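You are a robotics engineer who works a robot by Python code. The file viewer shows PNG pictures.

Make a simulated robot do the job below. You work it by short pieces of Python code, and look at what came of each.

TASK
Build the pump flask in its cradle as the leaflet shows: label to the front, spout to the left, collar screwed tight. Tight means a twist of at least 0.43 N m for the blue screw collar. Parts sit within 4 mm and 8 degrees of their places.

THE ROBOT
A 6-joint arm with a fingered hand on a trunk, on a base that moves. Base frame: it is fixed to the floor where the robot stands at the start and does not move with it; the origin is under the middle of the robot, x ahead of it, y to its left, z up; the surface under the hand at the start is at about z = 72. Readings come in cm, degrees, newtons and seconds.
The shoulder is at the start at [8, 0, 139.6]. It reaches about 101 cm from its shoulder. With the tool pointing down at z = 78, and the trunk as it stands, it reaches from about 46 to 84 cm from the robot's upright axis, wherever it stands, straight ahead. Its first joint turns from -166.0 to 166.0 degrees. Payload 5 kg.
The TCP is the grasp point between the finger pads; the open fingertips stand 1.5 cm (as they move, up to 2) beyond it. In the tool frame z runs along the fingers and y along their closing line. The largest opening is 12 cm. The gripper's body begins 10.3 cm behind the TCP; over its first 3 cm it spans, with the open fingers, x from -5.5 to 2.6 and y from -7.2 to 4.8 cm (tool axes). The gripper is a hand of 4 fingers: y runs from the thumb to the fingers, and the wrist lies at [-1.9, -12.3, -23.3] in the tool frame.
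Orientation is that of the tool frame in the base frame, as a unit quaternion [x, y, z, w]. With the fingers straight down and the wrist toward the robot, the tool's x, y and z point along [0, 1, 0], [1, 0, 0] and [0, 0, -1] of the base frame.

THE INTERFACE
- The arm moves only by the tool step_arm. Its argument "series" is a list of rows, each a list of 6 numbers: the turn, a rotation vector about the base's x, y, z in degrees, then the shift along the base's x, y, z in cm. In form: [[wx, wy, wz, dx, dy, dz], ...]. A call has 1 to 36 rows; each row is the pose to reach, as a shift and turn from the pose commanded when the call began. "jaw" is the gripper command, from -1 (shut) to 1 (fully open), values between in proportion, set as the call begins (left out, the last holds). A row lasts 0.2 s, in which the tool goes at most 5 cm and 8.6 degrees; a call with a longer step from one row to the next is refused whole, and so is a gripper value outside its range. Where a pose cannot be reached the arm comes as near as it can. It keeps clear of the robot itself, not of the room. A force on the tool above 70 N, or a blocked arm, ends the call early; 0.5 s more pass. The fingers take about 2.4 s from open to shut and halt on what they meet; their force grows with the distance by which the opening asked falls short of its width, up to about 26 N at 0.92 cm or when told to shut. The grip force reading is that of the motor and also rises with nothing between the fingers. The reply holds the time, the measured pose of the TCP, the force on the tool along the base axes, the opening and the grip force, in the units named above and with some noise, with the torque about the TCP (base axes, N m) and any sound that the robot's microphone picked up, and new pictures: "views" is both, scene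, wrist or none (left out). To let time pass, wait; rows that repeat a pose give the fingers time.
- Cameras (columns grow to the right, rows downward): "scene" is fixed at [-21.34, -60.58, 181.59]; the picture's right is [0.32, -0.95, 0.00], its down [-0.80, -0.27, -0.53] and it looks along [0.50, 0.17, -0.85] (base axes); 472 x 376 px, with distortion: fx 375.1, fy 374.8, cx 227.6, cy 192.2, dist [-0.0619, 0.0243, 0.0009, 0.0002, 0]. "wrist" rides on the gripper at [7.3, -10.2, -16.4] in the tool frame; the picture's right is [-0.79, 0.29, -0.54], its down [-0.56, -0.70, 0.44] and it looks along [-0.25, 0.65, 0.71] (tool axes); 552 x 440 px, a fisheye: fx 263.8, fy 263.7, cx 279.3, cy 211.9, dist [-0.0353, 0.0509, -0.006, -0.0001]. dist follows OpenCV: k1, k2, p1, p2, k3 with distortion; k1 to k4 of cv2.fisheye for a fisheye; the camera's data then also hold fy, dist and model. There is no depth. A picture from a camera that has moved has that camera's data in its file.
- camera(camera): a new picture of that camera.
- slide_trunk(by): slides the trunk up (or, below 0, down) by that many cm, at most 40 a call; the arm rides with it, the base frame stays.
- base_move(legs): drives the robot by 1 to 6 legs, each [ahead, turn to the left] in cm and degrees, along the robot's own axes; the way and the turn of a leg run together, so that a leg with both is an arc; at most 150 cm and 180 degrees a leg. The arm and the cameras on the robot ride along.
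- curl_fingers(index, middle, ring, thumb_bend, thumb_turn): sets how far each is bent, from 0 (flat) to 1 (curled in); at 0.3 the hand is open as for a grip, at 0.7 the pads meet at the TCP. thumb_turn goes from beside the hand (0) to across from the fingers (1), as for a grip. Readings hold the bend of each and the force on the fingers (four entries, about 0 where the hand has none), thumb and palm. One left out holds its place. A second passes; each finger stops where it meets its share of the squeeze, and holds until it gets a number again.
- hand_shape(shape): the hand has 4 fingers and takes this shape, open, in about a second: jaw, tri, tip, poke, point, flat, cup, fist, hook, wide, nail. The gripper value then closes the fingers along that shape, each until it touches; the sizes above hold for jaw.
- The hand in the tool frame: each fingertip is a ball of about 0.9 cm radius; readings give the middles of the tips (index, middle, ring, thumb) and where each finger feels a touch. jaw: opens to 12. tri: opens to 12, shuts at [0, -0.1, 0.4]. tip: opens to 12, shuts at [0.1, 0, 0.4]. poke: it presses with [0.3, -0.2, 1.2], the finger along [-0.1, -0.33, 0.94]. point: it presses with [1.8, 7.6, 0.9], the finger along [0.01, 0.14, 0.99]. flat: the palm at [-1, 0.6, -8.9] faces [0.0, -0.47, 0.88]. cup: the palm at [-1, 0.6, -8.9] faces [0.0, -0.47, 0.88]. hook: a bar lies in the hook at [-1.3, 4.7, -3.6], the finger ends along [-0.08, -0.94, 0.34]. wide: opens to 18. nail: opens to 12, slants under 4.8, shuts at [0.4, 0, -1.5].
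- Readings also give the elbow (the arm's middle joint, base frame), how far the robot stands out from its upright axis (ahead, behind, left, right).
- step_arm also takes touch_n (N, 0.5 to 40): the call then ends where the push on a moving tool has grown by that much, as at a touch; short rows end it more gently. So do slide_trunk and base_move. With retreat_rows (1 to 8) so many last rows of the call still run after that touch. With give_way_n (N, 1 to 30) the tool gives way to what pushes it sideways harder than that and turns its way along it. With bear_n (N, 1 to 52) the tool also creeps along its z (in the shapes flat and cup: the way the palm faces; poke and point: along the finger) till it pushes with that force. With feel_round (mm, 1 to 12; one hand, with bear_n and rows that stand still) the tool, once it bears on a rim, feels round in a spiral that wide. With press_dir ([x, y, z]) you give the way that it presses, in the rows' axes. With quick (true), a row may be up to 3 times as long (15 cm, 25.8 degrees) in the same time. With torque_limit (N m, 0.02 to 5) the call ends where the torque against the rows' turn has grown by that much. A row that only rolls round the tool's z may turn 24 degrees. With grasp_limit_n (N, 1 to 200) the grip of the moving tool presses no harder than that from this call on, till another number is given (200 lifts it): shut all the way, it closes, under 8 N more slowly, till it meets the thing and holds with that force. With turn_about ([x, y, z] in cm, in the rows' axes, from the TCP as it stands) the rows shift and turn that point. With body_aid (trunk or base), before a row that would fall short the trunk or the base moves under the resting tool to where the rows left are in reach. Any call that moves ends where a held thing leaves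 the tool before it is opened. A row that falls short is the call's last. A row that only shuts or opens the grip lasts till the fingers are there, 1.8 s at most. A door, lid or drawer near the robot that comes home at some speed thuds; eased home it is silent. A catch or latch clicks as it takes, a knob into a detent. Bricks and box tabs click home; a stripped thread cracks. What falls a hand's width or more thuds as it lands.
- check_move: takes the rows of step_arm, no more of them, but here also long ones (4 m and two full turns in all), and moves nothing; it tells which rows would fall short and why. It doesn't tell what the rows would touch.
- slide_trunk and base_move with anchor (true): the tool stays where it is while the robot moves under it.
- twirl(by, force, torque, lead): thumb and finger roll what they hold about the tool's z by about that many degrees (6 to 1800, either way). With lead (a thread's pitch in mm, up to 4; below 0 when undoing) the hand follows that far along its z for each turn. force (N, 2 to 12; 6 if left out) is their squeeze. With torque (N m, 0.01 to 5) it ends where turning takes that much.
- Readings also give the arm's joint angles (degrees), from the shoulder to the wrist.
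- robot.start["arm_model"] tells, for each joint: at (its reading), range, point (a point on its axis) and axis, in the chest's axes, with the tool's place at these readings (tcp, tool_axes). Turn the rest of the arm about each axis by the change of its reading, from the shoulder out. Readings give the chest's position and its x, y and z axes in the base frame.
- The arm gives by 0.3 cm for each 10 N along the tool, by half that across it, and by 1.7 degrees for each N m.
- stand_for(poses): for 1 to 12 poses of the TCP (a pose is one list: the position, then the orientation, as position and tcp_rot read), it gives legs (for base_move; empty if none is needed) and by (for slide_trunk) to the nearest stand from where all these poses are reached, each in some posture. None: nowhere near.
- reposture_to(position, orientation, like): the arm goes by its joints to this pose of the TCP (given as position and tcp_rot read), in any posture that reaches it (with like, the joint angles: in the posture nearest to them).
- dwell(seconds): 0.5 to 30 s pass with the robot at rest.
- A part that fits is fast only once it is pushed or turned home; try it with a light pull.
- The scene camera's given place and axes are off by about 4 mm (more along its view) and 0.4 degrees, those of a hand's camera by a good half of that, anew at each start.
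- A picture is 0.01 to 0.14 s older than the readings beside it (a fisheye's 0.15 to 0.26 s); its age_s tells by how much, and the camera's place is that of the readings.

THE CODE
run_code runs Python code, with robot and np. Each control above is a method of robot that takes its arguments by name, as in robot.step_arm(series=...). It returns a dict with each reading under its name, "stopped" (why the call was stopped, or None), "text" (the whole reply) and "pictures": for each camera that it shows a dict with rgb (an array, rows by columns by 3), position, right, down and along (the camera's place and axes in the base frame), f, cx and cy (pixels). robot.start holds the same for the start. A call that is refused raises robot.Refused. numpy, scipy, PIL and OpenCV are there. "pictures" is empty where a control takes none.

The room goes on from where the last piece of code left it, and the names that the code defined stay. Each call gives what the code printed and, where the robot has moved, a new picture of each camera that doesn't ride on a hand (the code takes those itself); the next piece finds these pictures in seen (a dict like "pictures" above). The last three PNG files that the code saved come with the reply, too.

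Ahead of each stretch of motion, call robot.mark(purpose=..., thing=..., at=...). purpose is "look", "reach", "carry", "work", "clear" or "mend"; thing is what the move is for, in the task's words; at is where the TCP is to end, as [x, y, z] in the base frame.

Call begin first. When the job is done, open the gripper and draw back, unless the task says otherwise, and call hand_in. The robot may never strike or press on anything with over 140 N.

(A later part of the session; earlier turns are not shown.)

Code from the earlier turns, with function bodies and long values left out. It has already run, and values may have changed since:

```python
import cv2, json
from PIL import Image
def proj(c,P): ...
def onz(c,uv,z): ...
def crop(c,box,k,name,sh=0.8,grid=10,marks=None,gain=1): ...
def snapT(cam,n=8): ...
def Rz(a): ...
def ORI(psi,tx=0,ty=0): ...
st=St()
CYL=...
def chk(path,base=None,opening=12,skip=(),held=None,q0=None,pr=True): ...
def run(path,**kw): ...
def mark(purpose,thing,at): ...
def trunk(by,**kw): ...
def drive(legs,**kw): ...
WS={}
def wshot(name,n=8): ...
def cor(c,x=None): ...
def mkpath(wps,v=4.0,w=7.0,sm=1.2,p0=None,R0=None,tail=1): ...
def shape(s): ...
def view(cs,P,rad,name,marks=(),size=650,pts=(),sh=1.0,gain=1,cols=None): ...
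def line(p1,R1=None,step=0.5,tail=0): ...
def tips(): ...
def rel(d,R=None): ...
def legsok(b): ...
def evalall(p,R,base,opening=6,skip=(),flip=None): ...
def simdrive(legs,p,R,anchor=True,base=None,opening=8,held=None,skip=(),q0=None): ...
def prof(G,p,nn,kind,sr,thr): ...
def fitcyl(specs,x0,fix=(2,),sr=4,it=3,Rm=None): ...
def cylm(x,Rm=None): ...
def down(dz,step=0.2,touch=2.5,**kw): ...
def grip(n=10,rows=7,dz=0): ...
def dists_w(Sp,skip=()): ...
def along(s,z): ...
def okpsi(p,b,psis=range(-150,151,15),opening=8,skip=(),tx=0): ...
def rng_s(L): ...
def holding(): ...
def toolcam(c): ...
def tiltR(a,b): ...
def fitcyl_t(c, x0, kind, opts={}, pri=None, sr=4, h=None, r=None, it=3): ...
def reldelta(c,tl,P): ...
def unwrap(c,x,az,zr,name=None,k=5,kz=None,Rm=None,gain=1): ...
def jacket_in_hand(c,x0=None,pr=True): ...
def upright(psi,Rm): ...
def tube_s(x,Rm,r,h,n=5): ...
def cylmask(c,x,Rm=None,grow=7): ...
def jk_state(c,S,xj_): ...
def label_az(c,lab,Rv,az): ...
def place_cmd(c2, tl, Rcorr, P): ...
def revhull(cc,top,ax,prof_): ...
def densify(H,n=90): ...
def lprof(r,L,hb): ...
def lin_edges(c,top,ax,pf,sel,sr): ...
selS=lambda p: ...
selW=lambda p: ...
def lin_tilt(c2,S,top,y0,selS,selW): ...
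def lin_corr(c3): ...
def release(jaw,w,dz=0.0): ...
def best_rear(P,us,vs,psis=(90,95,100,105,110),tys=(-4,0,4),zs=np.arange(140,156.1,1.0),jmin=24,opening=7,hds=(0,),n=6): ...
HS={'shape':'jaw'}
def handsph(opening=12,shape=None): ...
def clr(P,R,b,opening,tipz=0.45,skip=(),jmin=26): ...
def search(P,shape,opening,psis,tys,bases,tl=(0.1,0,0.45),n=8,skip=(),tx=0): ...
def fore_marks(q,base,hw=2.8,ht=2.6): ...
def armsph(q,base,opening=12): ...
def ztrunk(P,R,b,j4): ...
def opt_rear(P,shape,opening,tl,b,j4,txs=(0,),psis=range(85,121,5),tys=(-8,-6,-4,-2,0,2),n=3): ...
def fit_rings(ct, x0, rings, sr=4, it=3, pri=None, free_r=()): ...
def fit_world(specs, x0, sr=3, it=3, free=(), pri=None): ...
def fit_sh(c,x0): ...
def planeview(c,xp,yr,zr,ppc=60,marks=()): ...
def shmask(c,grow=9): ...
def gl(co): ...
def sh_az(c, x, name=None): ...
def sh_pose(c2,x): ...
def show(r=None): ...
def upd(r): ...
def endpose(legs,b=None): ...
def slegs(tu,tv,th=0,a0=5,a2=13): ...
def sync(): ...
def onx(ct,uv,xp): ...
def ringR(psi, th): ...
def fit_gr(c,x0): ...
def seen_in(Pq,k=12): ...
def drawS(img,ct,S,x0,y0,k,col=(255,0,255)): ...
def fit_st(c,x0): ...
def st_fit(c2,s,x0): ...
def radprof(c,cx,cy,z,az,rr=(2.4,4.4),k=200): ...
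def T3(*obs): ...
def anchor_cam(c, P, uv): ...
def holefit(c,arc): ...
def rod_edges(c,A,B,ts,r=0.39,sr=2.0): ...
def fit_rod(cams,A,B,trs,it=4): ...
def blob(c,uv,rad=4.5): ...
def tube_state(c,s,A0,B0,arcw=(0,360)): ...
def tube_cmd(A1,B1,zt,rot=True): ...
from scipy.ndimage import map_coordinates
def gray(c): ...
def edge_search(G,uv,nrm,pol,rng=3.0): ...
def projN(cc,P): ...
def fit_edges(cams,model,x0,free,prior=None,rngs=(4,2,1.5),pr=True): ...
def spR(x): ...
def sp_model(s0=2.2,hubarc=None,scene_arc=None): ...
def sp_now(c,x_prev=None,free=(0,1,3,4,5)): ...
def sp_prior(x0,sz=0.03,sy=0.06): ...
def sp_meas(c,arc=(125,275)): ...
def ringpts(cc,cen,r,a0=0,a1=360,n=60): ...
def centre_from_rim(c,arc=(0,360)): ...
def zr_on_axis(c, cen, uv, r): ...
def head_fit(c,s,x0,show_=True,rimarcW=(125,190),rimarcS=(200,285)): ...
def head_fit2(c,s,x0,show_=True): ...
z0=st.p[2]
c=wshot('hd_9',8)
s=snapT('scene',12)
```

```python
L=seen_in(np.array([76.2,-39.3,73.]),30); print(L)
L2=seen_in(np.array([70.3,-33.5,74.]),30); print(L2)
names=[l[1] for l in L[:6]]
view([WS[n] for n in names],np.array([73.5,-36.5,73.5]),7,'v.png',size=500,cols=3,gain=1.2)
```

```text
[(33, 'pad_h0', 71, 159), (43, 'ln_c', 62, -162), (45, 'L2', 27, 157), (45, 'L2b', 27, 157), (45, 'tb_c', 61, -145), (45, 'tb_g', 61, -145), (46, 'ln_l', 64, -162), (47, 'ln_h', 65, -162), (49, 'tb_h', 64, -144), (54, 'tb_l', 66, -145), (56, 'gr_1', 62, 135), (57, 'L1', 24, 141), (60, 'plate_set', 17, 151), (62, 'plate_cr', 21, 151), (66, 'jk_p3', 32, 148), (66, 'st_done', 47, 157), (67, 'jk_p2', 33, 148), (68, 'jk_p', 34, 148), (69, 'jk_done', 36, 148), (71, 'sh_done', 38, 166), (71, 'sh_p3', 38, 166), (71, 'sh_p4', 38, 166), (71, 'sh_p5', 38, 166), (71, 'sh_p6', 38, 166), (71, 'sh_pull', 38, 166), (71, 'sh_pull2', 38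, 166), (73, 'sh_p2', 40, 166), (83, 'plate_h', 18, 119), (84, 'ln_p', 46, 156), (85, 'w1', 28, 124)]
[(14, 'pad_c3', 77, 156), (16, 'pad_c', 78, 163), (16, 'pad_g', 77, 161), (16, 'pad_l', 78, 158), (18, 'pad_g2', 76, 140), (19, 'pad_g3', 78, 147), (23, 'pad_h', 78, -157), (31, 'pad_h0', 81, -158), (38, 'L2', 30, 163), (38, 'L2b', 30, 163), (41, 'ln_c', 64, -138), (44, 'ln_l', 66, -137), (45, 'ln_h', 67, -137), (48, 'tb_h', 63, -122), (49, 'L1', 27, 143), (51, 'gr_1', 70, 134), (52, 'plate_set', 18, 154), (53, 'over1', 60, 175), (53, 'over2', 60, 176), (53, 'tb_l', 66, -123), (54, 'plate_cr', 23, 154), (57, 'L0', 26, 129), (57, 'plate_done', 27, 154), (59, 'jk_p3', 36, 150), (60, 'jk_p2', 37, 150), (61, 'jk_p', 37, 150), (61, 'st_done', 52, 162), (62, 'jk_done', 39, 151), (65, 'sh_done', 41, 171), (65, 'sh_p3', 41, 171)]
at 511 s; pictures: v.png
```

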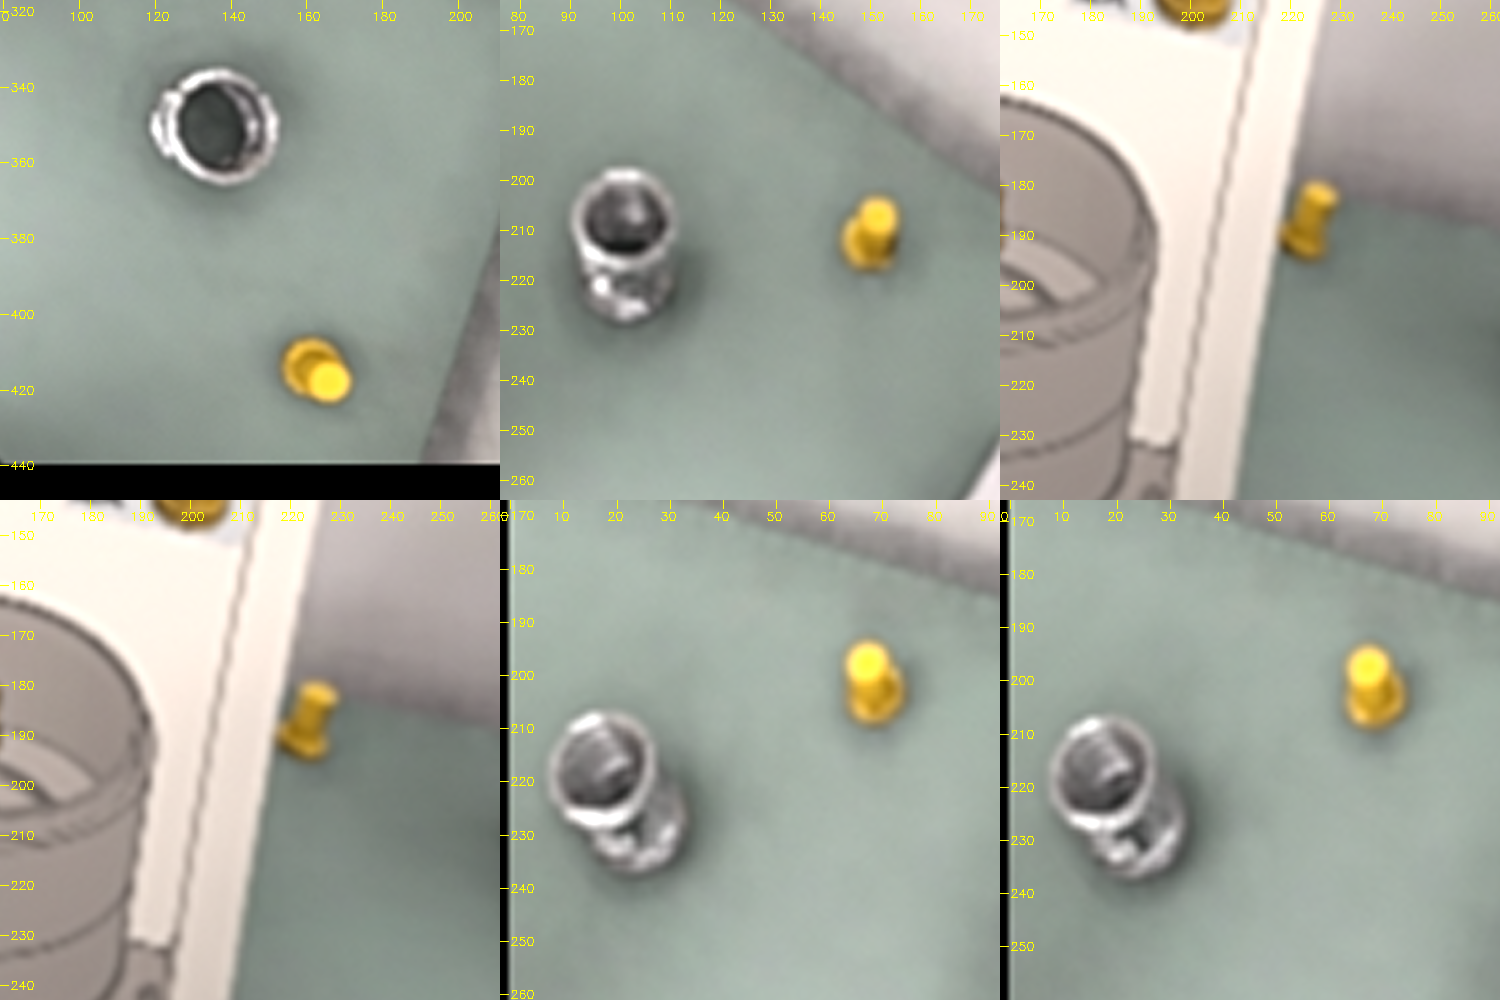

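```python
CYL['flask']=[34.55,-21.5,6.6,107.3]; CYL.pop('head',None)
import time; t0=time.time()
res=[]
for u in (-12,-6,0,6):
  for v in (-32,-40,-46,-52,-58):
    for h in (0,15,30):
        b3=np.array([u,v,h],float)
        if legsok(np.r_[b3,150])<4: continue
        for zt in (155.7,148):
            b=np.r_[b3,zt]
            a1=okpsi([76.2,-39.3,73.9],b,range(-75,76,15),2.5,('valve',))
            if not a1: continue
            a2=okpsi([34.5,-21.5,111],b,range(-120,121,15),2.5,('flask','spout')); a3=okpsi([34.5,-21.5,103.5],b,range(-120,121,15),2.5,('flask','spout','bracket'))
            a=[x for x in a2 if x in a3]
            if a: print(u,v,h,zt,'valve',a1,'flask',a,round(legsok(b),1))
print(time.time()-t0)
```

```text
0.30451369285583496
at 511 s; pictures: none, as the robot has not moved
```

```python
for b in ([6,-40,0,155.7],[6,-40,0,148],[0,-40,0,140],[-6,-40,0,135],[10,-40,0,155.7],[15,-36,0,155.7]):
    print(b,round(legsok(np.array(b)),1))
    for ps in (-60,-30,0,30,60):
        print('   ',ps,evalall(np.array([76.2,-39.3,73.9]),ORI(ps),np.array(b,float),2.5,('valve',))[:1])
```

```text
[6, -40, 0, 155.7] 5.4
    -60 []
    -30 []
    0 []
    30 []
    60 []
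[6, -40, 0, 148] 5.4
    -60 []
    -30 [{'q': array([ -6.,  24.,   0.,  46., -31., -43.,  54.]), 'arm': 0.0, 'ak': 'leaflet', 'hand': 0.5, 'hk': 'wall', 'col': 7.7, 'jm': 44}]
    0 [{'q': array([  1.,  22.,   0.,  49.,   2., -34.,  -2.]), 'arm': 4.5, 'ak': 'flask', 'hand': 0.2, 'hk': 'wall', 'col': 7.6, 'jm': 47}]
    30 [{'q': array([  8.,  30.,   0.,  36.,  35., -41., -59.]), 'arm': 8.5, 'ak': 'flask', 'hand': -0.6, 'hk': 'wall', 'col': 8.0, 'jm': 34}]
    60 []
[0, -40, 0, 140] 8.2
    -60 [{'q': array([-10.,  44.,   0.,  23., -41., -60.,  88.]), 'arm': -2.9, 'ak': 'leaflet', 'hand': 1.9, 'hk': 'wall', 'col': 8.8, 'jm': 21}]
    -30 [{'q': array([ -5.,  31.,   0.,  49., -26., -51.,  47.]), 'arm': 0.0, 'ak': 'leaflet', 'hand': 0.5, 'hk': 'wall', 'col': 8.1, 'jm': 47}]
    0 [{'q': array([  1.,  29.,   0.,  53.,   1., -44.,  -2.]), 'arm': 2.9, 'ak': 'bracket', 'hand': 0.2, 'hk': 'wall', 'col': 8.0, 'jm': 51}]
    30 [{'q': array([  7.,  36.,   0.,  40.,  29., -49., -51.]), 'arm': 6.4, 'ak': 'flask', 'hand': -0.6, 'hk': 'wall', 'col': 8.4, 'jm': 38}]
    60 []
[-6, -40, 0, 135] 11.5
    -60 []
    -30 [{'q': array([ -5.,  42.,   0.,  37., -26., -51.,  46.]), 'arm': 0.0, 'ak': 'leaflet', 'hand': 0.5, 'hk': 'wall', 'col': 8.7, 'jm': 35}]
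    0 [{'q': array([  1.,  40.,   0.,  42.,   1., -44.,  -2.]), 'arm': 2.9, 'ak': 'bracket', 'hand': 0.2, 'hk': 'wall', 'col': 8.6, 'jm': 40}]
    30 []
    60 []
[10, -40, 0, 155.7] 4.0
    -60 []
    -30 [{'q': array([ -6.,  30.,   0.,  19., -52., -27.,  79.]), 'arm': 0.3, 'ak': 'leaflet', 'hand': 0.5, 'hk': 'wall', 'col': 8.1, 'jm': 17}]
    0 [{'q': array([  2.,  25.,   0.,  28.,   3., -16.,  -4.]), 'arm': 5.4, 'ak': 'leaflet', 'hand': 0.2, 'hk': 'wall', 'col': 7.8, 'jm': 26}]
    30 []
    60 []
[15, -36, 0, 155.7] 6.7
    -60 [{'q': array([ -8.,  25.,   0.,  29., -48., -49.,  99.]), 'arm': -1.7, 'ak': 'leaflet', 'hand': 1.9, 'hk': 'wall', 'col': 7.7, 'jm': 27}]
    -30 [{'q': array([ -2.,  14.,   0.,  46., -35., -33.,  57.]), 'arm': 0.0, 'ak': 'leaflet', 'hand': 0.5, 'hk': 'wall', 'col': 7.1, 'jm': 44}]
    0 [{'q': array([  7.,  14.,   0.,  47.,  11., -25., -16.]), 'arm': 5.6, 'ak': 'leaflet', 'hand': 0.2, 'hk': 'wall', 'col': 7.0, 'jm': 45}]
    30 [{'q': array([ 14.,  22.,   0.,  34.,  45., -36., -77.]), 'arm': 10.9, 'ak': 'flask', 'hand': -0.6, 'hk': 'wall', 'col': 7.5, 'jm': 32}]
    60 []
at 511 s; pictures: none, as the robot has not moved
```

```python
ims=[crop(cor(WS[n]),(240,130,380,270),5.0,None,sh=1.2,grid=10,gain=1.6) for n in ('sp_3','sp_0','st_h','hd_0')]
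Image.fromarray(np.vstack([np.hstack(ims[:2]),np.hstack(ims[2:])])).save('v.png')
```

```text
at 511 s; pictures: v.png
```

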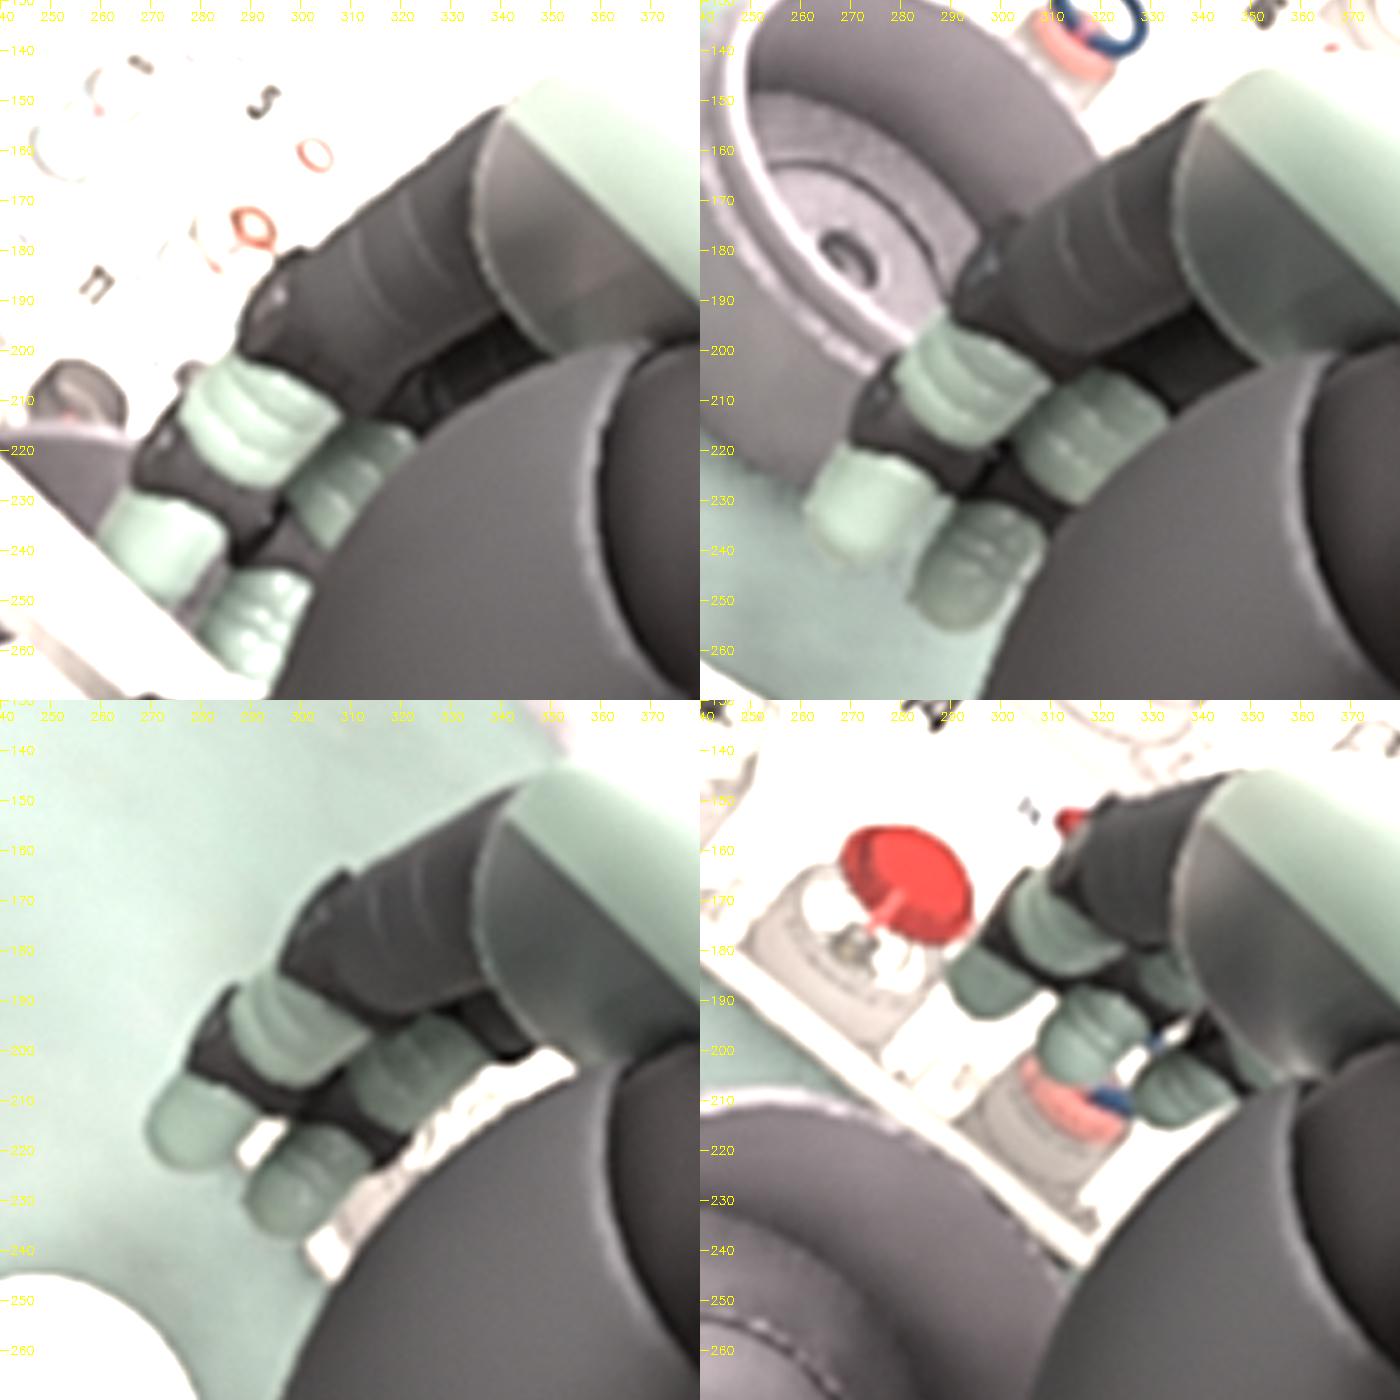

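```python
obs={'sp_3':((273,218),(295.5,189),(1.05,1.68,0.42)),'sp_0':((276.5,209),(298,183),(1.07,2.7,0.47)),'st_h':((284,194.5),(304.5,173),(1.05,4.8,0.45))}
ct=toolcam(WS['sp_3'])
for xd in (1.9,2.1,2.3,2.5,2.7):
  for n,(dip,pip,tip) in obs.items():
    a=onx(ct,dip,xd); out=[]
    for xp in (2.2,2.5,2.8):
        b_=onx(ct,pip,xp); out.append((b_[1:].round(2).tolist(),round(np.linalg.norm((b_-a)[1:]),2)))
    print(xd,n,'DIP',a[1:].round(2),'len',np.linalg.norm(a[1:]-tip[1:]).round(2),'PIP',out)
for n,(dip,pip,tip) in obs.items(): print(n,proj(ct,np.array(tip)).round(1))
```

```text
1.9 sp_3 DIP [ 3.61 -0.22] len 2.03 PIP [([4.6, -3.4], np.float64(3.33)), ([3.73, -4.16], np.float64(3.95)), ([2.86, -4.93], np.float64(4.77))]
1.9 sp_0 DIP [ 4.74 -0.14] len 2.13 PIP [([5.31, -3.44], np.float64(3.35)), ([4.4, -4.2], np.float64(4.08)), ([3.48, -4.97], np.float64(4.98))]
1.9 st_h DIP [ 6.38 -0.49] len 1.84 PIP [([6.14, -3.99], np.float64(3.51)), ([5.18, -4.72], np.float64(4.4)), ([4.22, -5.45], np.float64(5.41))]
2.1 sp_3 DIP [ 3.09 -0.82] len 1.88 PIP [([4.6, -3.4], np.float64(2.99)), ([3.73, -4.16], np.float64(3.4)), ([2.86, -4.93], np.float64(4.12))]
2.1 sp_0 DIP [ 4.18 -0.74] len 1.92 PIP [([5.31, -3.44], np.float64(2.92)), ([4.4, -4.2], np.float64(3.47)), ([3.48, -4.97], np.float64(4.28))]
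2.1 st_h DIP [ 5.77 -1.08] len 1.81 PIP [([6.14, -3.99], np.float64(2.94)), ([5.18, -4.72], np.float64(3.69)), ([4.22, -5.45], np.float64(4.64))]
2.3 sp_3 DIP [ 2.58 -1.42] len 2.05 PIP [([4.6, -3.4], np.float64(2.83)), ([3.73, -4.16], np.float64(2.98)), ([2.86, -4.93], np.float64(3.52))]
2.3 sp_0 DIP [ 3.63 -1.35] len 2.04 PIP [([5.31, -3.44], np.float64(2.68)), ([4.4, -4.2], np.float64(2.96)), ([3.48, -4.97], np.float64(3.62))]
2.3 st_h DIP [ 5.15 -1.67] len 2.15 PIP [([6.14, -3.99], np.float64(2.53)), ([5.18, -4.72], np.float64(3.05)), ([4.22, -5.45], np.float64(3.9))]
2.5 sp_3 DIP [ 2.07 -2.02] len 2.47 PIP [([4.6, -3.4], np.float64(2.88)), ([3.73, -4.16], np.float64(2.71)), ([2.86, -4.93], np.float64(3.02))]
2.5 sp_0 DIP [ 3.08 -1.95] len 2.45 PIP [([5.31, -3.44], np.float64(2.68)), ([4.4, -4.2], np.float64(2.61)), ([3.48, -4.97], np.float64(3.05))]
2.5 st_h DIP [ 4.54 -2.26] len 2.72 PIP [([6.14, -3.99], np.float64(2.36)), ([5.18, -4.72], np.float64(2.55)), ([4.22, -5.45], np.float64(3.21))]
2.7 sp_3 DIP [ 1.56 -2.62] len 3.04 PIP [([4.6, -3.4], np.float64(3.14)), ([3.73, -4.16], np.float64(2.66)), ([2.86, -4.93], np.float64(2.65))]
2.7 sp_0 DIP [ 2.52 -2.55] len 3.02 PIP [([5.31, -3.44], np.float64(2.92)), ([4.4, -4.2], np.float64(2.5)), ([3.48, -4.97], np.float64(2.6))]
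2.7 st_h DIP [ 3.93 -2.84] len 3.41 PIP [([6.14, -3.99], np.float64(2.49)), ([5.18, -4.72], np.float64(2.26)), ([4.22, -5.45], np.float64(2.62))]
sp_3 [270. 244.]
sp_0 [273.3 234.7]
st_h [280.7 216.9]
at 511 s; pictures: none, as the robot has not moved
```

```python
Lb=seen_in(np.array([51.8,-45.5,75.]),40); print(Lb)
Lt=seen_in(np.array([29.2,-43.2,74.]),20); print(Lt)
c_=WS['hd_1']
view([WS['hd_1'],WS['plate_set'],WS['pad_p'],WS['sp_2']],np.array([50,2,77.5]),11,'leaf.png',size=760,gain=0.9)
```

```text
[(37, 'ln_c', 82, -2), (39, 'ln_l', 82, -2), (39, 'tb_c', 76, -43), (39, 'tb_g', 76, -44), (40, 'jk_c', 51, -126), (41, 'ln_h', 82, -1), (42, 'jk_l', 54, -126), (43, 'tb_h', 77, -43), (44, 'jk_h', 56, -126), (48, 'over1', 70, 120), (48, 'over2', 71, 119), (48, 'tb_l', 79, -43), (54, 'gr_p3', 43, 142), (54, 'gr_p4', 43, 142), (54, 'gr_r', 43, 143), (55, 'gr_p2', 44, 142), (55, 'sh_done', 49, 147), (55, 'sh_p3', 50, 147), (55, 'sh_p4', 50, 147), (55, 'sh_p5', 49, 147), (55, 'sh_p6', 49, 147), (55, 'sh_pull', 50, 147), (55, 'sh_pull2', 50, 147), (57, 'sh_p2', 51, 146), (59, 'st_t3', 47, 135), (61, 'gr_p', 48, 136), (62, 'sh_p', 52, 143), (64, 'gr_done', 48, 132), (74, 'sp_done', 40, 119)]
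[(36, 'plate_set', 27, 96), (36, 'sh_h', 53, -43), (37, 'sh_f', 54, -42), (37, 'sh_l', 53, -42), (37, 'sh_l2', 53, -42), (38, 'plate_cr', 33, 96), (40, 'jk_c', 53, -70), (41, 'plate_done', 39, 98), (43, 'L1', 31, 80), (43, 'jk_l', 56, -70), (44, 'jk_h', 58, -70), (48, 'jk_p3', 46, 91), (48, 'ln_p4', 53, 103), (48, 'or_done', 56, 104), (48, 'or_p3', 56, 104), (48, 'or_p4', 56, 104), (48, 'wr_p2', 50, 97), (48, 'wr_p3', 49, 97), (49, 'jk_p2', 47, 91), (49, 'ln_p2', 54, 103)]
at 511 s; pictures: leaf.png
```

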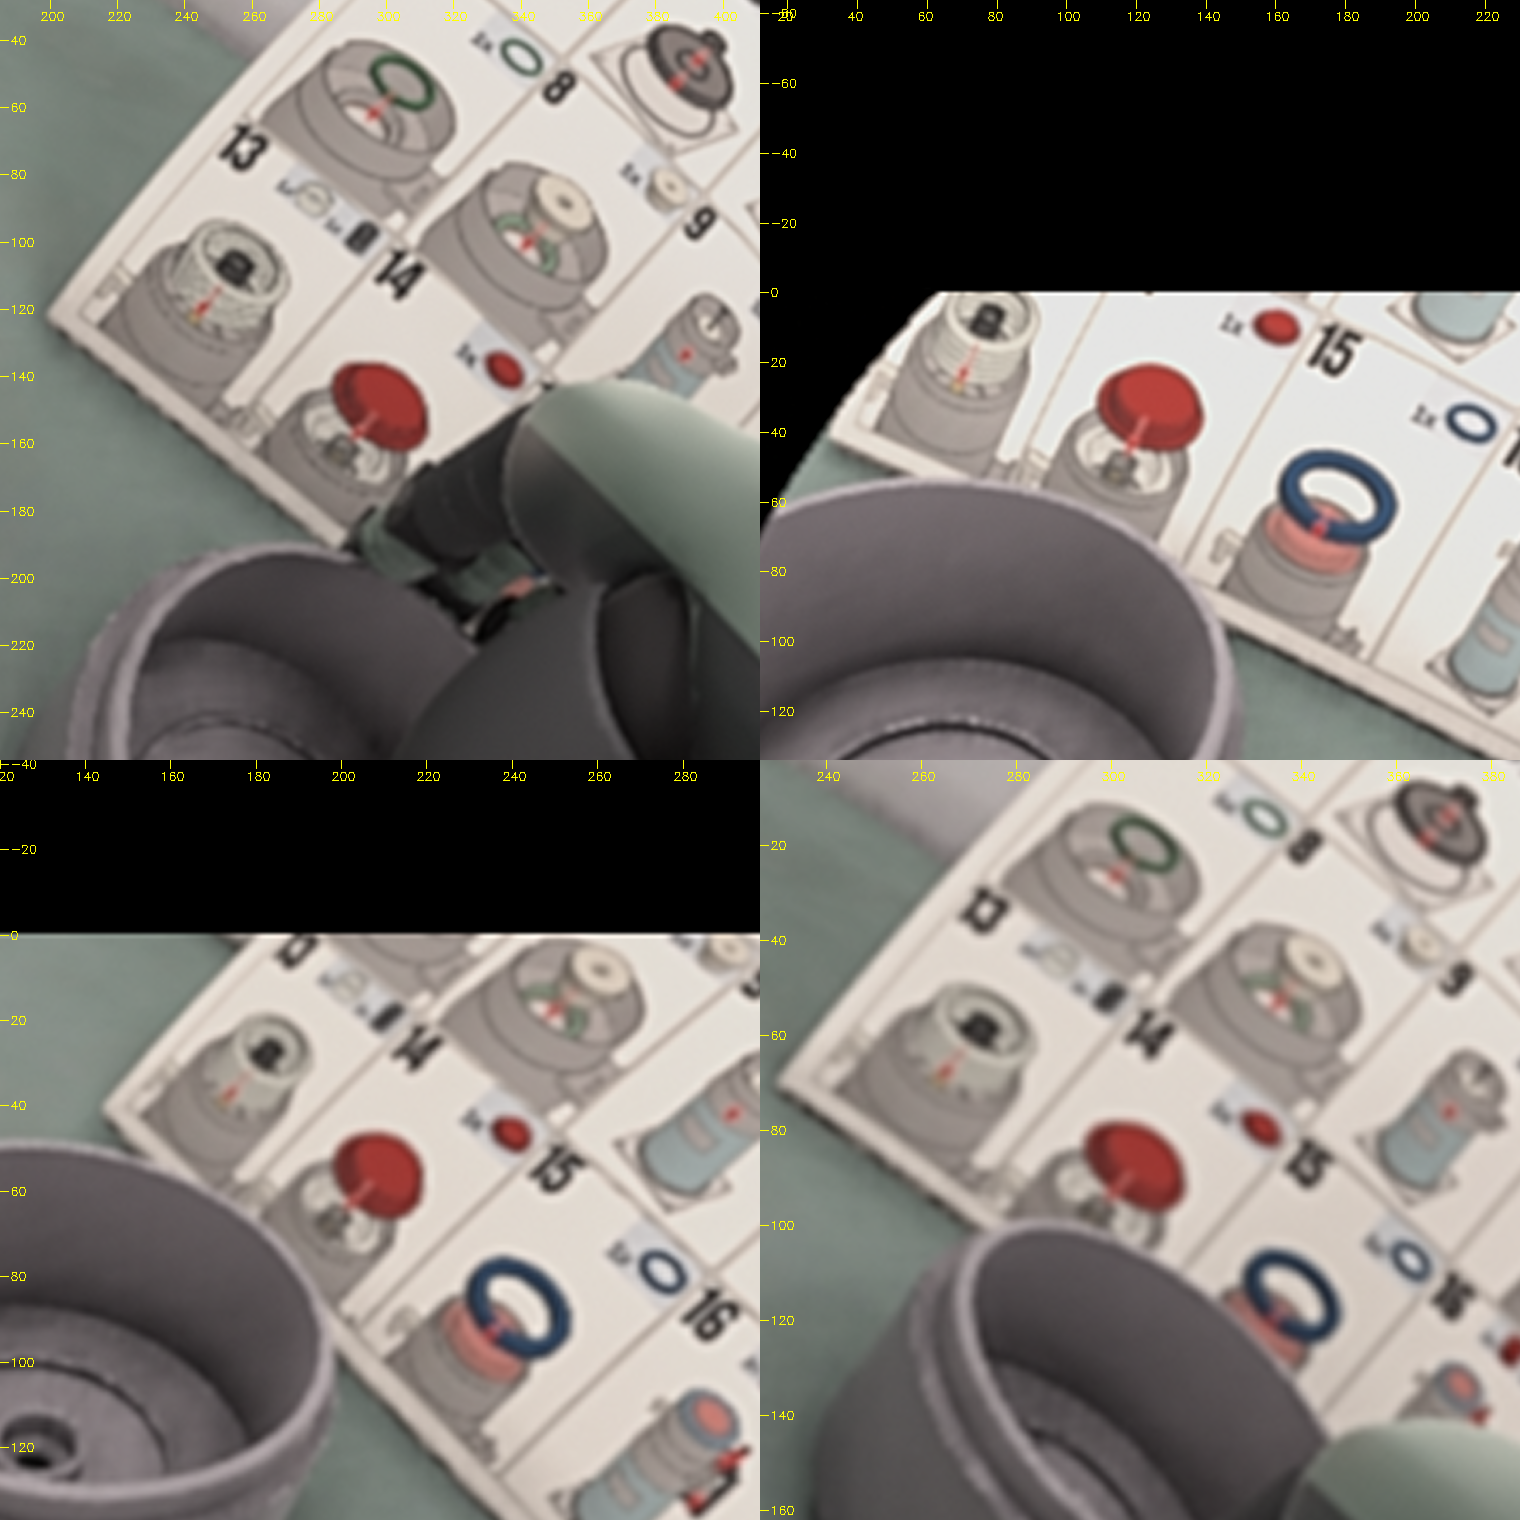

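```python
HS['shape']='tri'
for b in ([9,-38,0,150],[12,-38,0,150],[12,-38,0,153],[15,-37,0,155.7]):
    print(b,round(legsok(np.array(b)),1))
    for ps,tx in ((0,-10),(10,-10),(20,-10),(10,-14)):
        print('   ',ps,tx,evalall(np.array([76.2,-39.3,74.0]),ORI(ps,tx),np.array(b,float),2.2,('valve',))[:1])
    for ps,tx in ((10,0),(30,0)):
        print('   spring',ps,tx,evalall(np.array([70.3,-33.5,75.5]),ORI(ps,tx),np.array(b,float),4.5,('spring',))[:1])
for b in ([-20,-38,0,150],[-16,-38,0,153],[-14,-37,0,155.7],[-10,-37,0,155.7]):
    print(b,okpsi([34.5,-21.5,112],np.array(b,float),range(-90,91,15),2.5,('flask','spout'),tx=-5))
HS['shape']='wide'
```

```text
[9, -38, 0, 150] 6.2
    0 -10 [{'q': array([  4.,  13.,   0.,  54.,   9., -21., -11.]), 'arm': 3.4, 'ak': 'flask', 'hand': 1.3, 'hk': 'wall', 'col': 7.0, 'jm': 52}]
    10 -10 [{'q': array([  8.,  15.,   0.,  52.,  32., -25., -42.]), 'arm': 4.2, 'ak': 'flask', 'hand': 1.2, 'hk': 'wall', 'col': 7.1, 'jm': 50}]
    20 -10 [{'q': array([ 11.,  18.,   0.,  47.,  46., -31., -64.]), 'arm': 5.4, 'ak': 'flask', 'hand': 0.9, 'hk': 'wall', 'col': 7.3, 'jm': 45}]
    10 -14 [{'q': array([  8.,  14.,   0.,  51.,  43., -21., -53.]), 'arm': 4.3, 'ak': 'flask', 'hand': 1.6, 'hk': 'wall', 'col': 7.0, 'jm': 49}]
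   spring 10 0 [{'q': array([ -1.,   8.,   0.,  69.,   9., -41., -14.]), 'arm': 2.0, 'ak': 'bracket', 'hand': -2.1, 'hk': 'leaflet', 'col': 6.6, 'jm': 67}]
   spring 30 0 [{'q': array([  4.,  11.,   0.,  65.,  27., -47., -48.]), 'arm': 3.6, 'ak': 'flask', 'hand': 0.4, 'hk': 'leaflet', 'col': 6.9, 'jm': 63}]
[12, -38, 0, 150] 5.4
    0 -10 [{'q': array([  5.,   8.,   0.,  61.,   9., -23., -11.]), 'arm': 2.9, 'ak': 'bracket', 'hand': 1.3, 'hk': 'wall', 'col': 6.7, 'jm': 59}]
    10 -10 [{'q': array([  8.,  10.,   0.,  59.,  31., -27., -41.]), 'arm': 3.5, 'ak': 'flask', 'hand': 1.2, 'hk': 'wall', 'col': 6.7, 'jm': 57}]
    20 -10 [{'q': array([ 12.,  12.,   0.,  56.,  44., -34., -61.]), 'arm': 4.4, 'ak': 'flask', 'hand': 0.9, 'hk': 'wall', 'col': 6.9, 'jm': 54}]
    10 -14 [{'q': array([  9.,   9.,   0.,  59.,  41., -23., -51.]), 'arm': 3.6, 'ak': 'flask', 'hand': 1.6, 'hk': 'wall', 'col': 6.7, 'jm': 57}]
   spring 10 0 [{'q': array([ -1.,   3.,   0.,  75.,   8., -42., -14.]), 'arm': 1.7, 'ak': 'bracket', 'hand': -2.1, 'hk': 'leaflet', 'col': 6.3, 'jm': 69}]
   spring 30 0 [{'q': array([  5.,   6.,   0.,  71.,  27., -49., -47.]), 'arm': 3.2, 'ak': 'flask', 'hand': 0.4, 'hk': 'leaflet', 'col': 6.5, 'jm': 66}]
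[12, -38, 0, 153] 5.4
    0 -10 [{'q': array([  5.,  11.,   0.,  51.,  12., -16., -15.]), 'arm': 4.5, 'ak': 'flask', 'hand': 1.3, 'hk': 'wall', 'col': 6.9, 'jm': 49}]
    10 -10 [{'q': array([  8.,  13.,   0.,  49.,  40., -21., -51.]), 'arm': 5.4, 'ak': 'flask', 'hand': 1.2, 'hk': 'wall', 'col': 7.0, 'jm': 47}]
    20 -10 [{'q': array([ 12.,  16.,   0.,  44.,  53., -29., -73.]), 'arm': 6.7, 'ak': 'flask', 'hand': 0.9, 'hk': 'wall', 'col': 7.2, 'jm': 42}]
    10 -14 [{'q': array([  9.,  12.,   0.,  48.,  55., -18., -66.]), 'arm': 5.3, 'ak': 'flask', 'hand': 1.6, 'hk': 'wall', 'col': 6.9, 'jm': 46}]
   spring 10 0 [{'q': array([ -1.,   5.,   0.,  68.,  10., -36., -15.]), 'arm': 2.8, 'ak': 'leaflet', 'hand': -2.1, 'hk': 'leaflet', 'col': 6.4, 'jm': 66}]
   spring 30 0 [{'q': array([  5.,   8.,   0.,  63.,  30., -44., -51.]), 'arm': 4.5, 'ak': 'flask', 'hand': 0.4, 'hk': 'leaflet', 'col': 6.7, 'jm': 61}]
[15, -37, 0, 155.7] 5.7
    0 -10 [{'q': array([  7.,  10.,   0.,  48.,  24., -12., -28.]), 'arm': 5.5, 'ak': 'leaflet', 'hand': 1.3, 'hk': 'wall', 'col': 6.7, 'jm': 46}]
    10 -10 [{'q': array([ 11.,  12.,   0.,  45.,  52., -19., -65.]), 'arm': 6.5, 'ak': 'flask', 'hand': 1.2, 'hk': 'wall', 'col': 6.9, 'jm': 43}]
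    20 -10 [{'q': array([ 14.,  15.,   0.,  40.,  62., -28., -84.]), 'arm': 8.1, 'ak': 'flask', 'hand': 0.9, 'hk': 'wall', 'col': 7.1, 'jm': 38}]
    10 -14 [{'q': array([ 11.,  11.,   0.,  44.,  72., -17., -85.]), 'arm': 6.5, 'ak': 'flask', 'hand': 1.6, 'hk': 'wall', 'col': 6.8, 'jm': 42}]
   spring 10 0 [{'q': array([  1.,   2.,   0.,  66.,  12., -32., -19.]), 'arm': 2.7, 'ak': 'leaflet', 'hand': -2.1, 'hk': 'leaflet', 'col': 6.2, 'jm': 64}]
   spring 30 0 [{'q': array([  7.,   6.,   0.,  61.,  33., -41., -57.]), 'arm': 5.2, 'ak': 'flask', 'hand': 0.4, 'hk': 'leaflet', 'col': 6.5, 'jm': 59}]
[-20, -38, 0, 150] [-30, -15, 0, 15, 30, 45, 60]
[-16, -38, 0, 153] [-30, -15, 0, 15, 30, 45, 60, 75]
[-14, -37, 0, 155.7] [-30, -15, 0, 15, 30, 45, 60, 75]
[-10, -37, 0, 155.7] [-30, -15, 0, 15, 30, 45, 60, 75]
at 511 s; pictures: none, as the robot has not moved
```

```python
mark('clear','head',[34.9,-21,116.5])
release(0.68,14.3)
trunk(11)
shape('tri'); HS['shape']='tri'
legs=slegs(14,-37,0,a0=8,a2=12); print(legs,endpose(legs))
for legs in (legs,[[22,-30],[23,5]],[[16,-32],[29,7]]):
    print(legs,endpose(legs))
s=snapT('scene',12); c=wshot('hd_done',8)
view([c,s],np.array([34.55,-21.5,104]),11,'v.png',size=700,gain=1.1)
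```

```text
t512.7 p [ 35.01 -21.04 105.51] psi 4.8 z [0.063, 0.026, -0.998] F [ 0.13 -0.06 -0.6 ] M [-0.03 -0.01  0.03] w 15.03 g 0.0 ff [0.0, 0.0, 0.0, 0.0, 0.0, 0.0] stop: None | []
t514.6 p [ 35.03 -21.17 116.34] psi 4.8 z [0.063, 0.026, -0.998] F [-0.92 -0.09 -0.9 ] M [-0.01  0.02 -0.04] w 15.02 g 0.0 ff [0.1, 0.0, 0.0, 0.0, 0.0, 0.0] stop: None | []
[-31.02 -37.05  25.1  155.76]
t515.5 p [ 34.95 -20.89 116.48] psi 4.8 z [0.063, 0.026, -0.998] F [-0.76 -0.25  0.1 ] M [ 0.02 -0.    0.01] w 11.46 g 0.0 ff [0.0, 0.0, 0.0, 0.0, 0.0, 0.0] stop: None | []
[[1.08, 6.95, 0.39], [-1.2, 6.86, 0.51], [-3.42, -0.81, -6.01], [0.1, -6.84, 0.27]] [0.3, 0.3, 0.92, 0.34, 0.97]
[[8, np.float64(-27.8)], [np.float64(25.3), 0], [12, np.float64(2.7)]] [ 13.99 -36.99  -0.  ]
[[8, np.float64(-27.8)], [np.float64(25.3), 0], [12, np.float64(2.7)]] [ 13.99 -36.99  -0.  ]
[[22, -30], [23, 5]] [ 13.34 -34.21   0.1 ]
[[16, -32], [29, 7]] [ 13.48 -36.28   0.1 ]
at 515 s; pictures: scene, v.png
```

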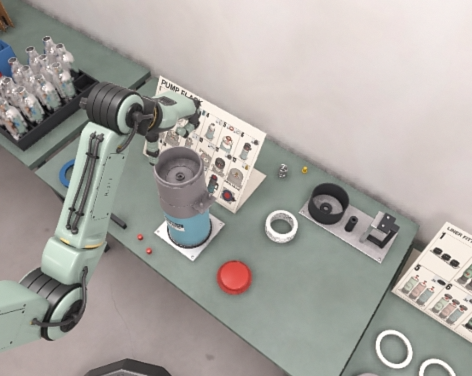

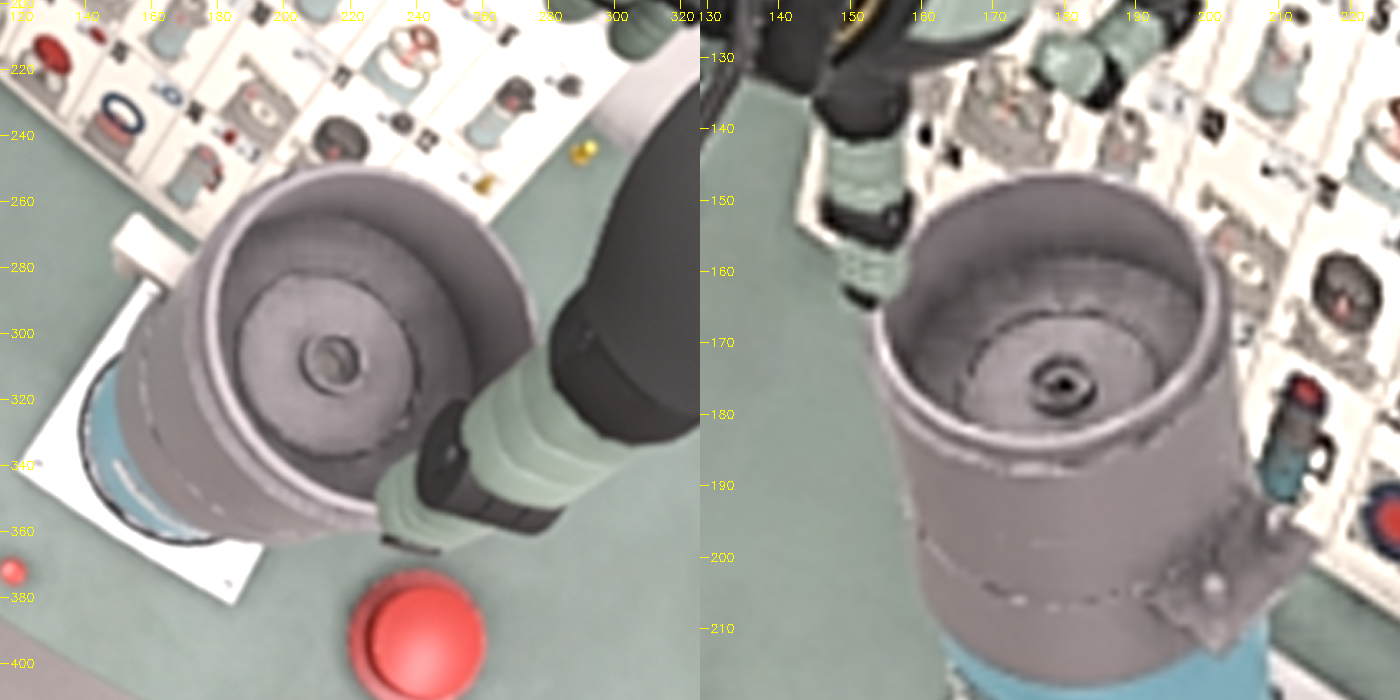

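```python
S_head=s
xH=head_fit2(c,s,[34.55,-21.5,107.2,0,0],show_=False)
legs=[[16,-33],[29.5,8]]; be=endpose(legs); print(be)
pe=np.array([71.5,-41.5,113.]); rel_=Rz(-be[2])@(pe-[be[0],be[1],0]); pp=Rz(st.base[2])@rel_+[st.base[0],st.base[1],0]; Rp=ORI(5+st.base[2]-be[2],-6)
print(pp)
path=mkpath([(pp,Rp)],v=4,tail=1); o=chk(path,opening=8)
simdrive(legs,pp,Rp,anchor=False,opening=3,q0=o['q'])
```

```text
fit [ 34.44 -21.44 107.36   0.15  -0.36] [] normal [-0.006, -0.003, 1.0] [(40, 0.12), (120, 0.12), (23, 0.13)]
fit [ 34.36 -21.45 107.53   0.85  -0.48] [] normal [-0.008, -0.015, 1.0] [(40, 0.24), (120, 0.12), (27, 0.24), (35, 0.25), (120, 0.24)]
[ 13.96 -36.7    0.1 ]
[ 23.13 -17.09 113.  ]
rows 9 bad [] col 6.4 maxdq 4.1 qend [ 13.   5.   0. 125.  12. -89. -13.] 
   [(('hand', 'flask'), (5.2, 6)), (('hand', 'spout'), (12.7, 5)), (('hand', 'bracket'), (16.6, 3)), (('arm', 'flask'), (24.4, 0)), (('hand', 'leaflet'), (27.6, 0))]
end [ 14.  -36.7   0.1 155.8] tcp [ 71.5 -41.5 113. ] psi 5 bad 0 col 6.4 legs 6.2 mj 0 q [ 13.   5.   0. 125.  12. -89. -13.] [(('hand', 'flask'), 4.3), (('hand', 'wall'), 5.3), (('arm', 'flask'), 5.7), (('arm', 'bracket'), 11.5)]
at 515 s; pictures: none, as the robot has not moved
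```

```python
mark('reach','valve',[76.2,-39.3,74])
pe=np.array([70,-42,115.]); rel_=Rz(-be[2])@(pe-[be[0],be[1],0]); pp=Rz(st.base[2])@rel_+[st.base[0],st.base[1],0]
path=mkpath([(pp,Rp)],v=4,tail=0); o=chk(path,opening=8); simdrive(legs,pp,Rp,anchor=False,opening=3,q0=o['q'])
run(path,jaw=-0.58)
drive(legs)
c=wshot('vl_0',8)
view([c],np.array([74,-38,73.]),14,'v.png',size=800,marks=[[76.2,-39.3,74.1],[70.3,-33.5,75.7]])
```

```text
rows 8 bad [] col 6.5 maxdq 4.2 qend [ 14.   6.   0. 129.  13. -93. -14.] 
   [(('hand', 'flask'), (7.0, 5)), (('hand', 'spout'), (14.4, 3)), (('hand', 'bracket'), (16.9, 0)), (('arm', 'flask'), (24.5, 0)), (('hand', 'leaflet'), (27.7, 0))]
end [ 14.  -36.7   0.1 155.8] tcp [ 70. -42. 115.] psi 5 bad 0 col 6.5 legs 6.2 mj 0 q [ 14.   6.   0. 129.  13. -93. -14.] [(('arm', 'flask'), 5.9), (('hand', 'flask'), 6.6), (('hand', 'wall'), 6.8), (('arm', 'bracket'), 11.6)]
t517.6 p [ 22.11 -17.95 115.28] psi 30.2 z [0.093, 0.052, -0.994] F [-0.25 -0.19 -0.3 ] M [-0.01  0.02  0.  ] w 2.66 g 0.0 ff [0.1, 0.0, 0.0, 0.0, 0.0, 0.1] stop: None | []
t522.1 p [ 70.   -44.24 115.07] psi 3.6 z [0.105, 0.006, -0.994] F [ 1.05  0.66 -0.9 ] M [ 0.01  0.03 -0.01] w 2.3 g 0.1 ff [0.1, 0.1, 0.1, 0.0, 0.0, 0.0] stop: None | []
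base [ 14.13 -37.56  -1.5  155.7 ]
at 522 s; pictures: scene, v.png
```

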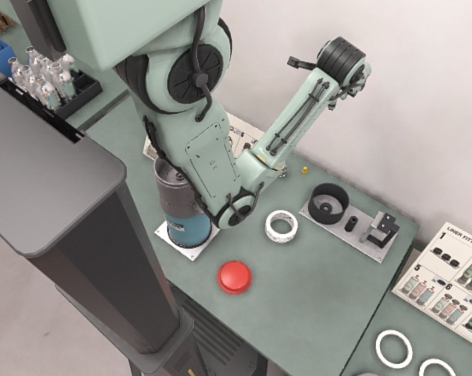

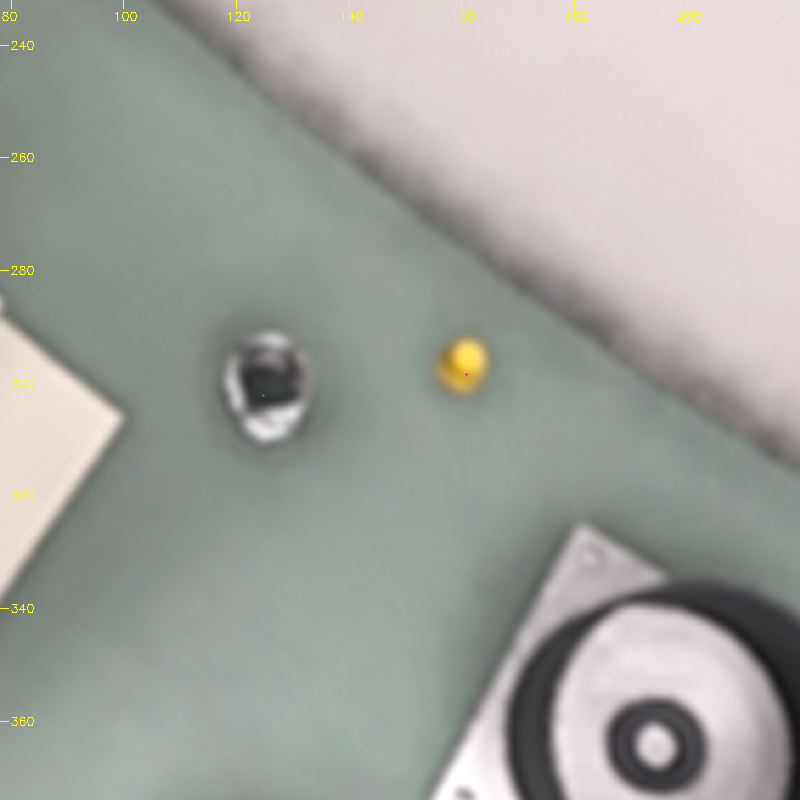

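```python
cc=cor(c)
print('valve top',onz(cc,(161.3,294.7),74.1).round(2),'flange',onz(cc,(160.3,297.2),72.3).round(2))
print('spring top',onz(cc,(125.6,298.8),75.7).round(2))
for p in [(130,251),(150,268),(180,291),(200,304),(132,248),(182,288)]: print(p,onz(cc,p,72).round(2))
print('leaflet corner',onz(cc,(100.3,306),98.7).round(2))
tv=np.array([76.6,-39.2,78.0])
path=mkpath([(np.array([73,-42,100.]),ORI(9,-8),4),(np.array([75.3,-40,86.]),ORI(12,-10),3.5),(tv+[-0.3,0,0],ORI(12,-10),1.5)],v=4,tail=3)
o=chk(path,opening=2.6); print(o['Q'][::3].round(0))
```

```text
valve top [ 76.99 -38.98  74.1 ] flange [ 76.97 -39.14  72.3 ]
spring top [ 70.97 -33.27  75.7 ]
(130, 251) [ 81.76 -27.27  72.  ]
(150, 268) [ 81.48 -33.45  72.  ]
(180, 291) [ 81.21 -42.23  72.  ]
(200, 304) [ 81.31 -47.85  72.  ]
(132, 248) [ 82.69 -27.19  72.  ]
(182, 288) [ 82.16 -42.26  72.  ]
leaflet corner [ 62.76 -33.09  98.7 ]
rows 20 bad [] col 6.0 maxdq 6.9 qend [  8.   8.   0.  58.  38. -26. -50.] 
   [(('hand', 'wall'), (1.0, 15)), (('hand', 'valve'), (2.2, 19)), (('hand', 'leaflet'), (2.6, 13)), (('hand', 'table'), (4.3, 16)), (('hand', 'spring'), (4.6, 16))]
[[ 14.   5.   0. 129.  13. -93. -14.]
 [ 13.   1.   0. 118.  15. -77. -19.]
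 [ 11.  -1.   0. 100.  19. -58. -27.]
 [ 10.   2.   0.  81.  25. -41. -36.]
 [  9.   5.   0.  68.  31. -32. -43.]
 [  8.   8.   0.  59.  37. -27. -49.]
 [  8.   8.   0.  58.  38. -26. -50.]]
at 522 s; pictures: none, as the robot has not moved
```

```python
def wall_gap(c,name):
    cc=cor(c); im=c['rgb'].astype(float); Y=(im[...,0]+im[...,1])/2-im[...,2]
    uv0=proj(cc,np.array([76.6,-39.2,73.])); x0,y0=int(uv0[0]),int(uv0[1]); hw=22 if name!='scene' else 8
    sub=Y[max(y0-hw,0):y0+hw,max(x0-hw,0):x0+hw]; w=np.clip(sub-0.4*sub.max(),0,None); yy,xx=np.mgrid[max(y0-hw,0):max(y0-hw,0)+sub.shape[0],max(x0-hw,0):max(x0-hw,0)+sub.shape[1]]
    cu=np.array([(w*xx).sum(),(w*yy).sum()])/w.sum(); V=onz(cc,cu,73.3)
    us=np.arange(78,86,0.05); out=[]
    for dv in (-5,-3,3,5):
        P=np.c_[us,0*us+V[1]+dv,0*us+72]; uv=projN(cc,P); 
        R_=map_coordinates(im[...,0],[uv[:,1],uv[:,0]],order=1); G_=map_coordinates(im[...,1],[uv[:,1],uv[:,0]],order=1); q=(G_-R_)/(G_+R_)
        mid=(q[:20].mean()+q[-20:].mean())/2; out.append(round(float(us[np.argmax(q<mid)]),2))
    print(name,'valve',V.round(2),'wall',out,'cam',cc['position'].round(0))
for n in ('vl_0','ln_c','tb_c','ln_h','tb_h','gr_1','hd_done'): wall_gap(WS[n],n)
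wall_gap(S_head,'scene')
```

```text
vl_0 valve [ 76.74 -39.06  73.3 ] wall [81.45, 81.5, 81.6, 81.7] cam [ 58. -37. 130.]
ln_c valve [ 76.74 -39.05  73.3 ] wall [81.3, 81.35, 81.4, 81.45] cam [ 57. -46. 111.]
tb_c valve [ 76.92 -39.12  73.3 ] wall [81.5, 81.55, 81.65, 81.65] cam [ 59. -52. 113.]
ln_h valve [ 76.81 -39.15  73.3 ] wall [81.4, 81.45, 81.55, 81.6] cam [ 57. -46. 115.]
tb_h valve [ 76.82 -39.27  73.3 ] wall [81.4, 81.4, 81.6, 81.6] cam [ 59. -52. 117.]
gr_1 valve [ 76.39 -39.35  73.3 ] wall [81.0, 81.1, 81.15, 81.2] cam [ 58. -21. 122.]
hd_done valve [ 76.61 -39.09  73.3 ] wall [81.25, 81.2, 82.65, 81.7] cam [ 23. -15. 132.]
scene valve [ 76.54 -39.35  73.3 ] wall [81.2, 81.3, 81.35, 81.5] cam [ -2. -64. 182.]
at 522 s; pictures: none, as the robot has not moved
```

```python
import matplotlib
us=np.arange(77,92,0.5); print(us)
for n,vr in (('vl_0',(-37,-26)),('ln_c',(-37,-30)),('ln_c',(-50,-43)),('gr_1',(-35,-15)),('L2b',(-50,-43)),('pad_h0',(-35,-25)),('scene',(-60,-44))):
    c_=S_head if n=='scene' else WS[n]; cc=cor(c_); G=gray(c_); prof=[]
    for u in us:
        vs=np.linspace(*vr,30); uv=projN(cc,np.c_[0*vs+u,vs,0*vs+72]); prof.append(map_coordinates(G,[uv[:,1],uv[:,0]],order=1).mean())
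    prof=np.array(prof); print(n,'elev',round(np.degrees(np.arctan2(cc['position'][2]-72,81.4-cc['position'][0]))),(100*prof/prof[-1]).round().astype(int).tolist())
Image.fromarray(np.hstack([cv2.resize(WS[n]['rgb'].astype(np.uint8),None,fx=1.4,fy=1.4) for n in ('vl_0','tb_l')])).save('v.png')
```

```text
Traceback (most recent call last):
  File "code273", line 2, in <module>
    import matplotlib
ModuleNotFoundError: No module named 'matplotlib'
at 522 s; pictures: none, as the robot has not moved
```

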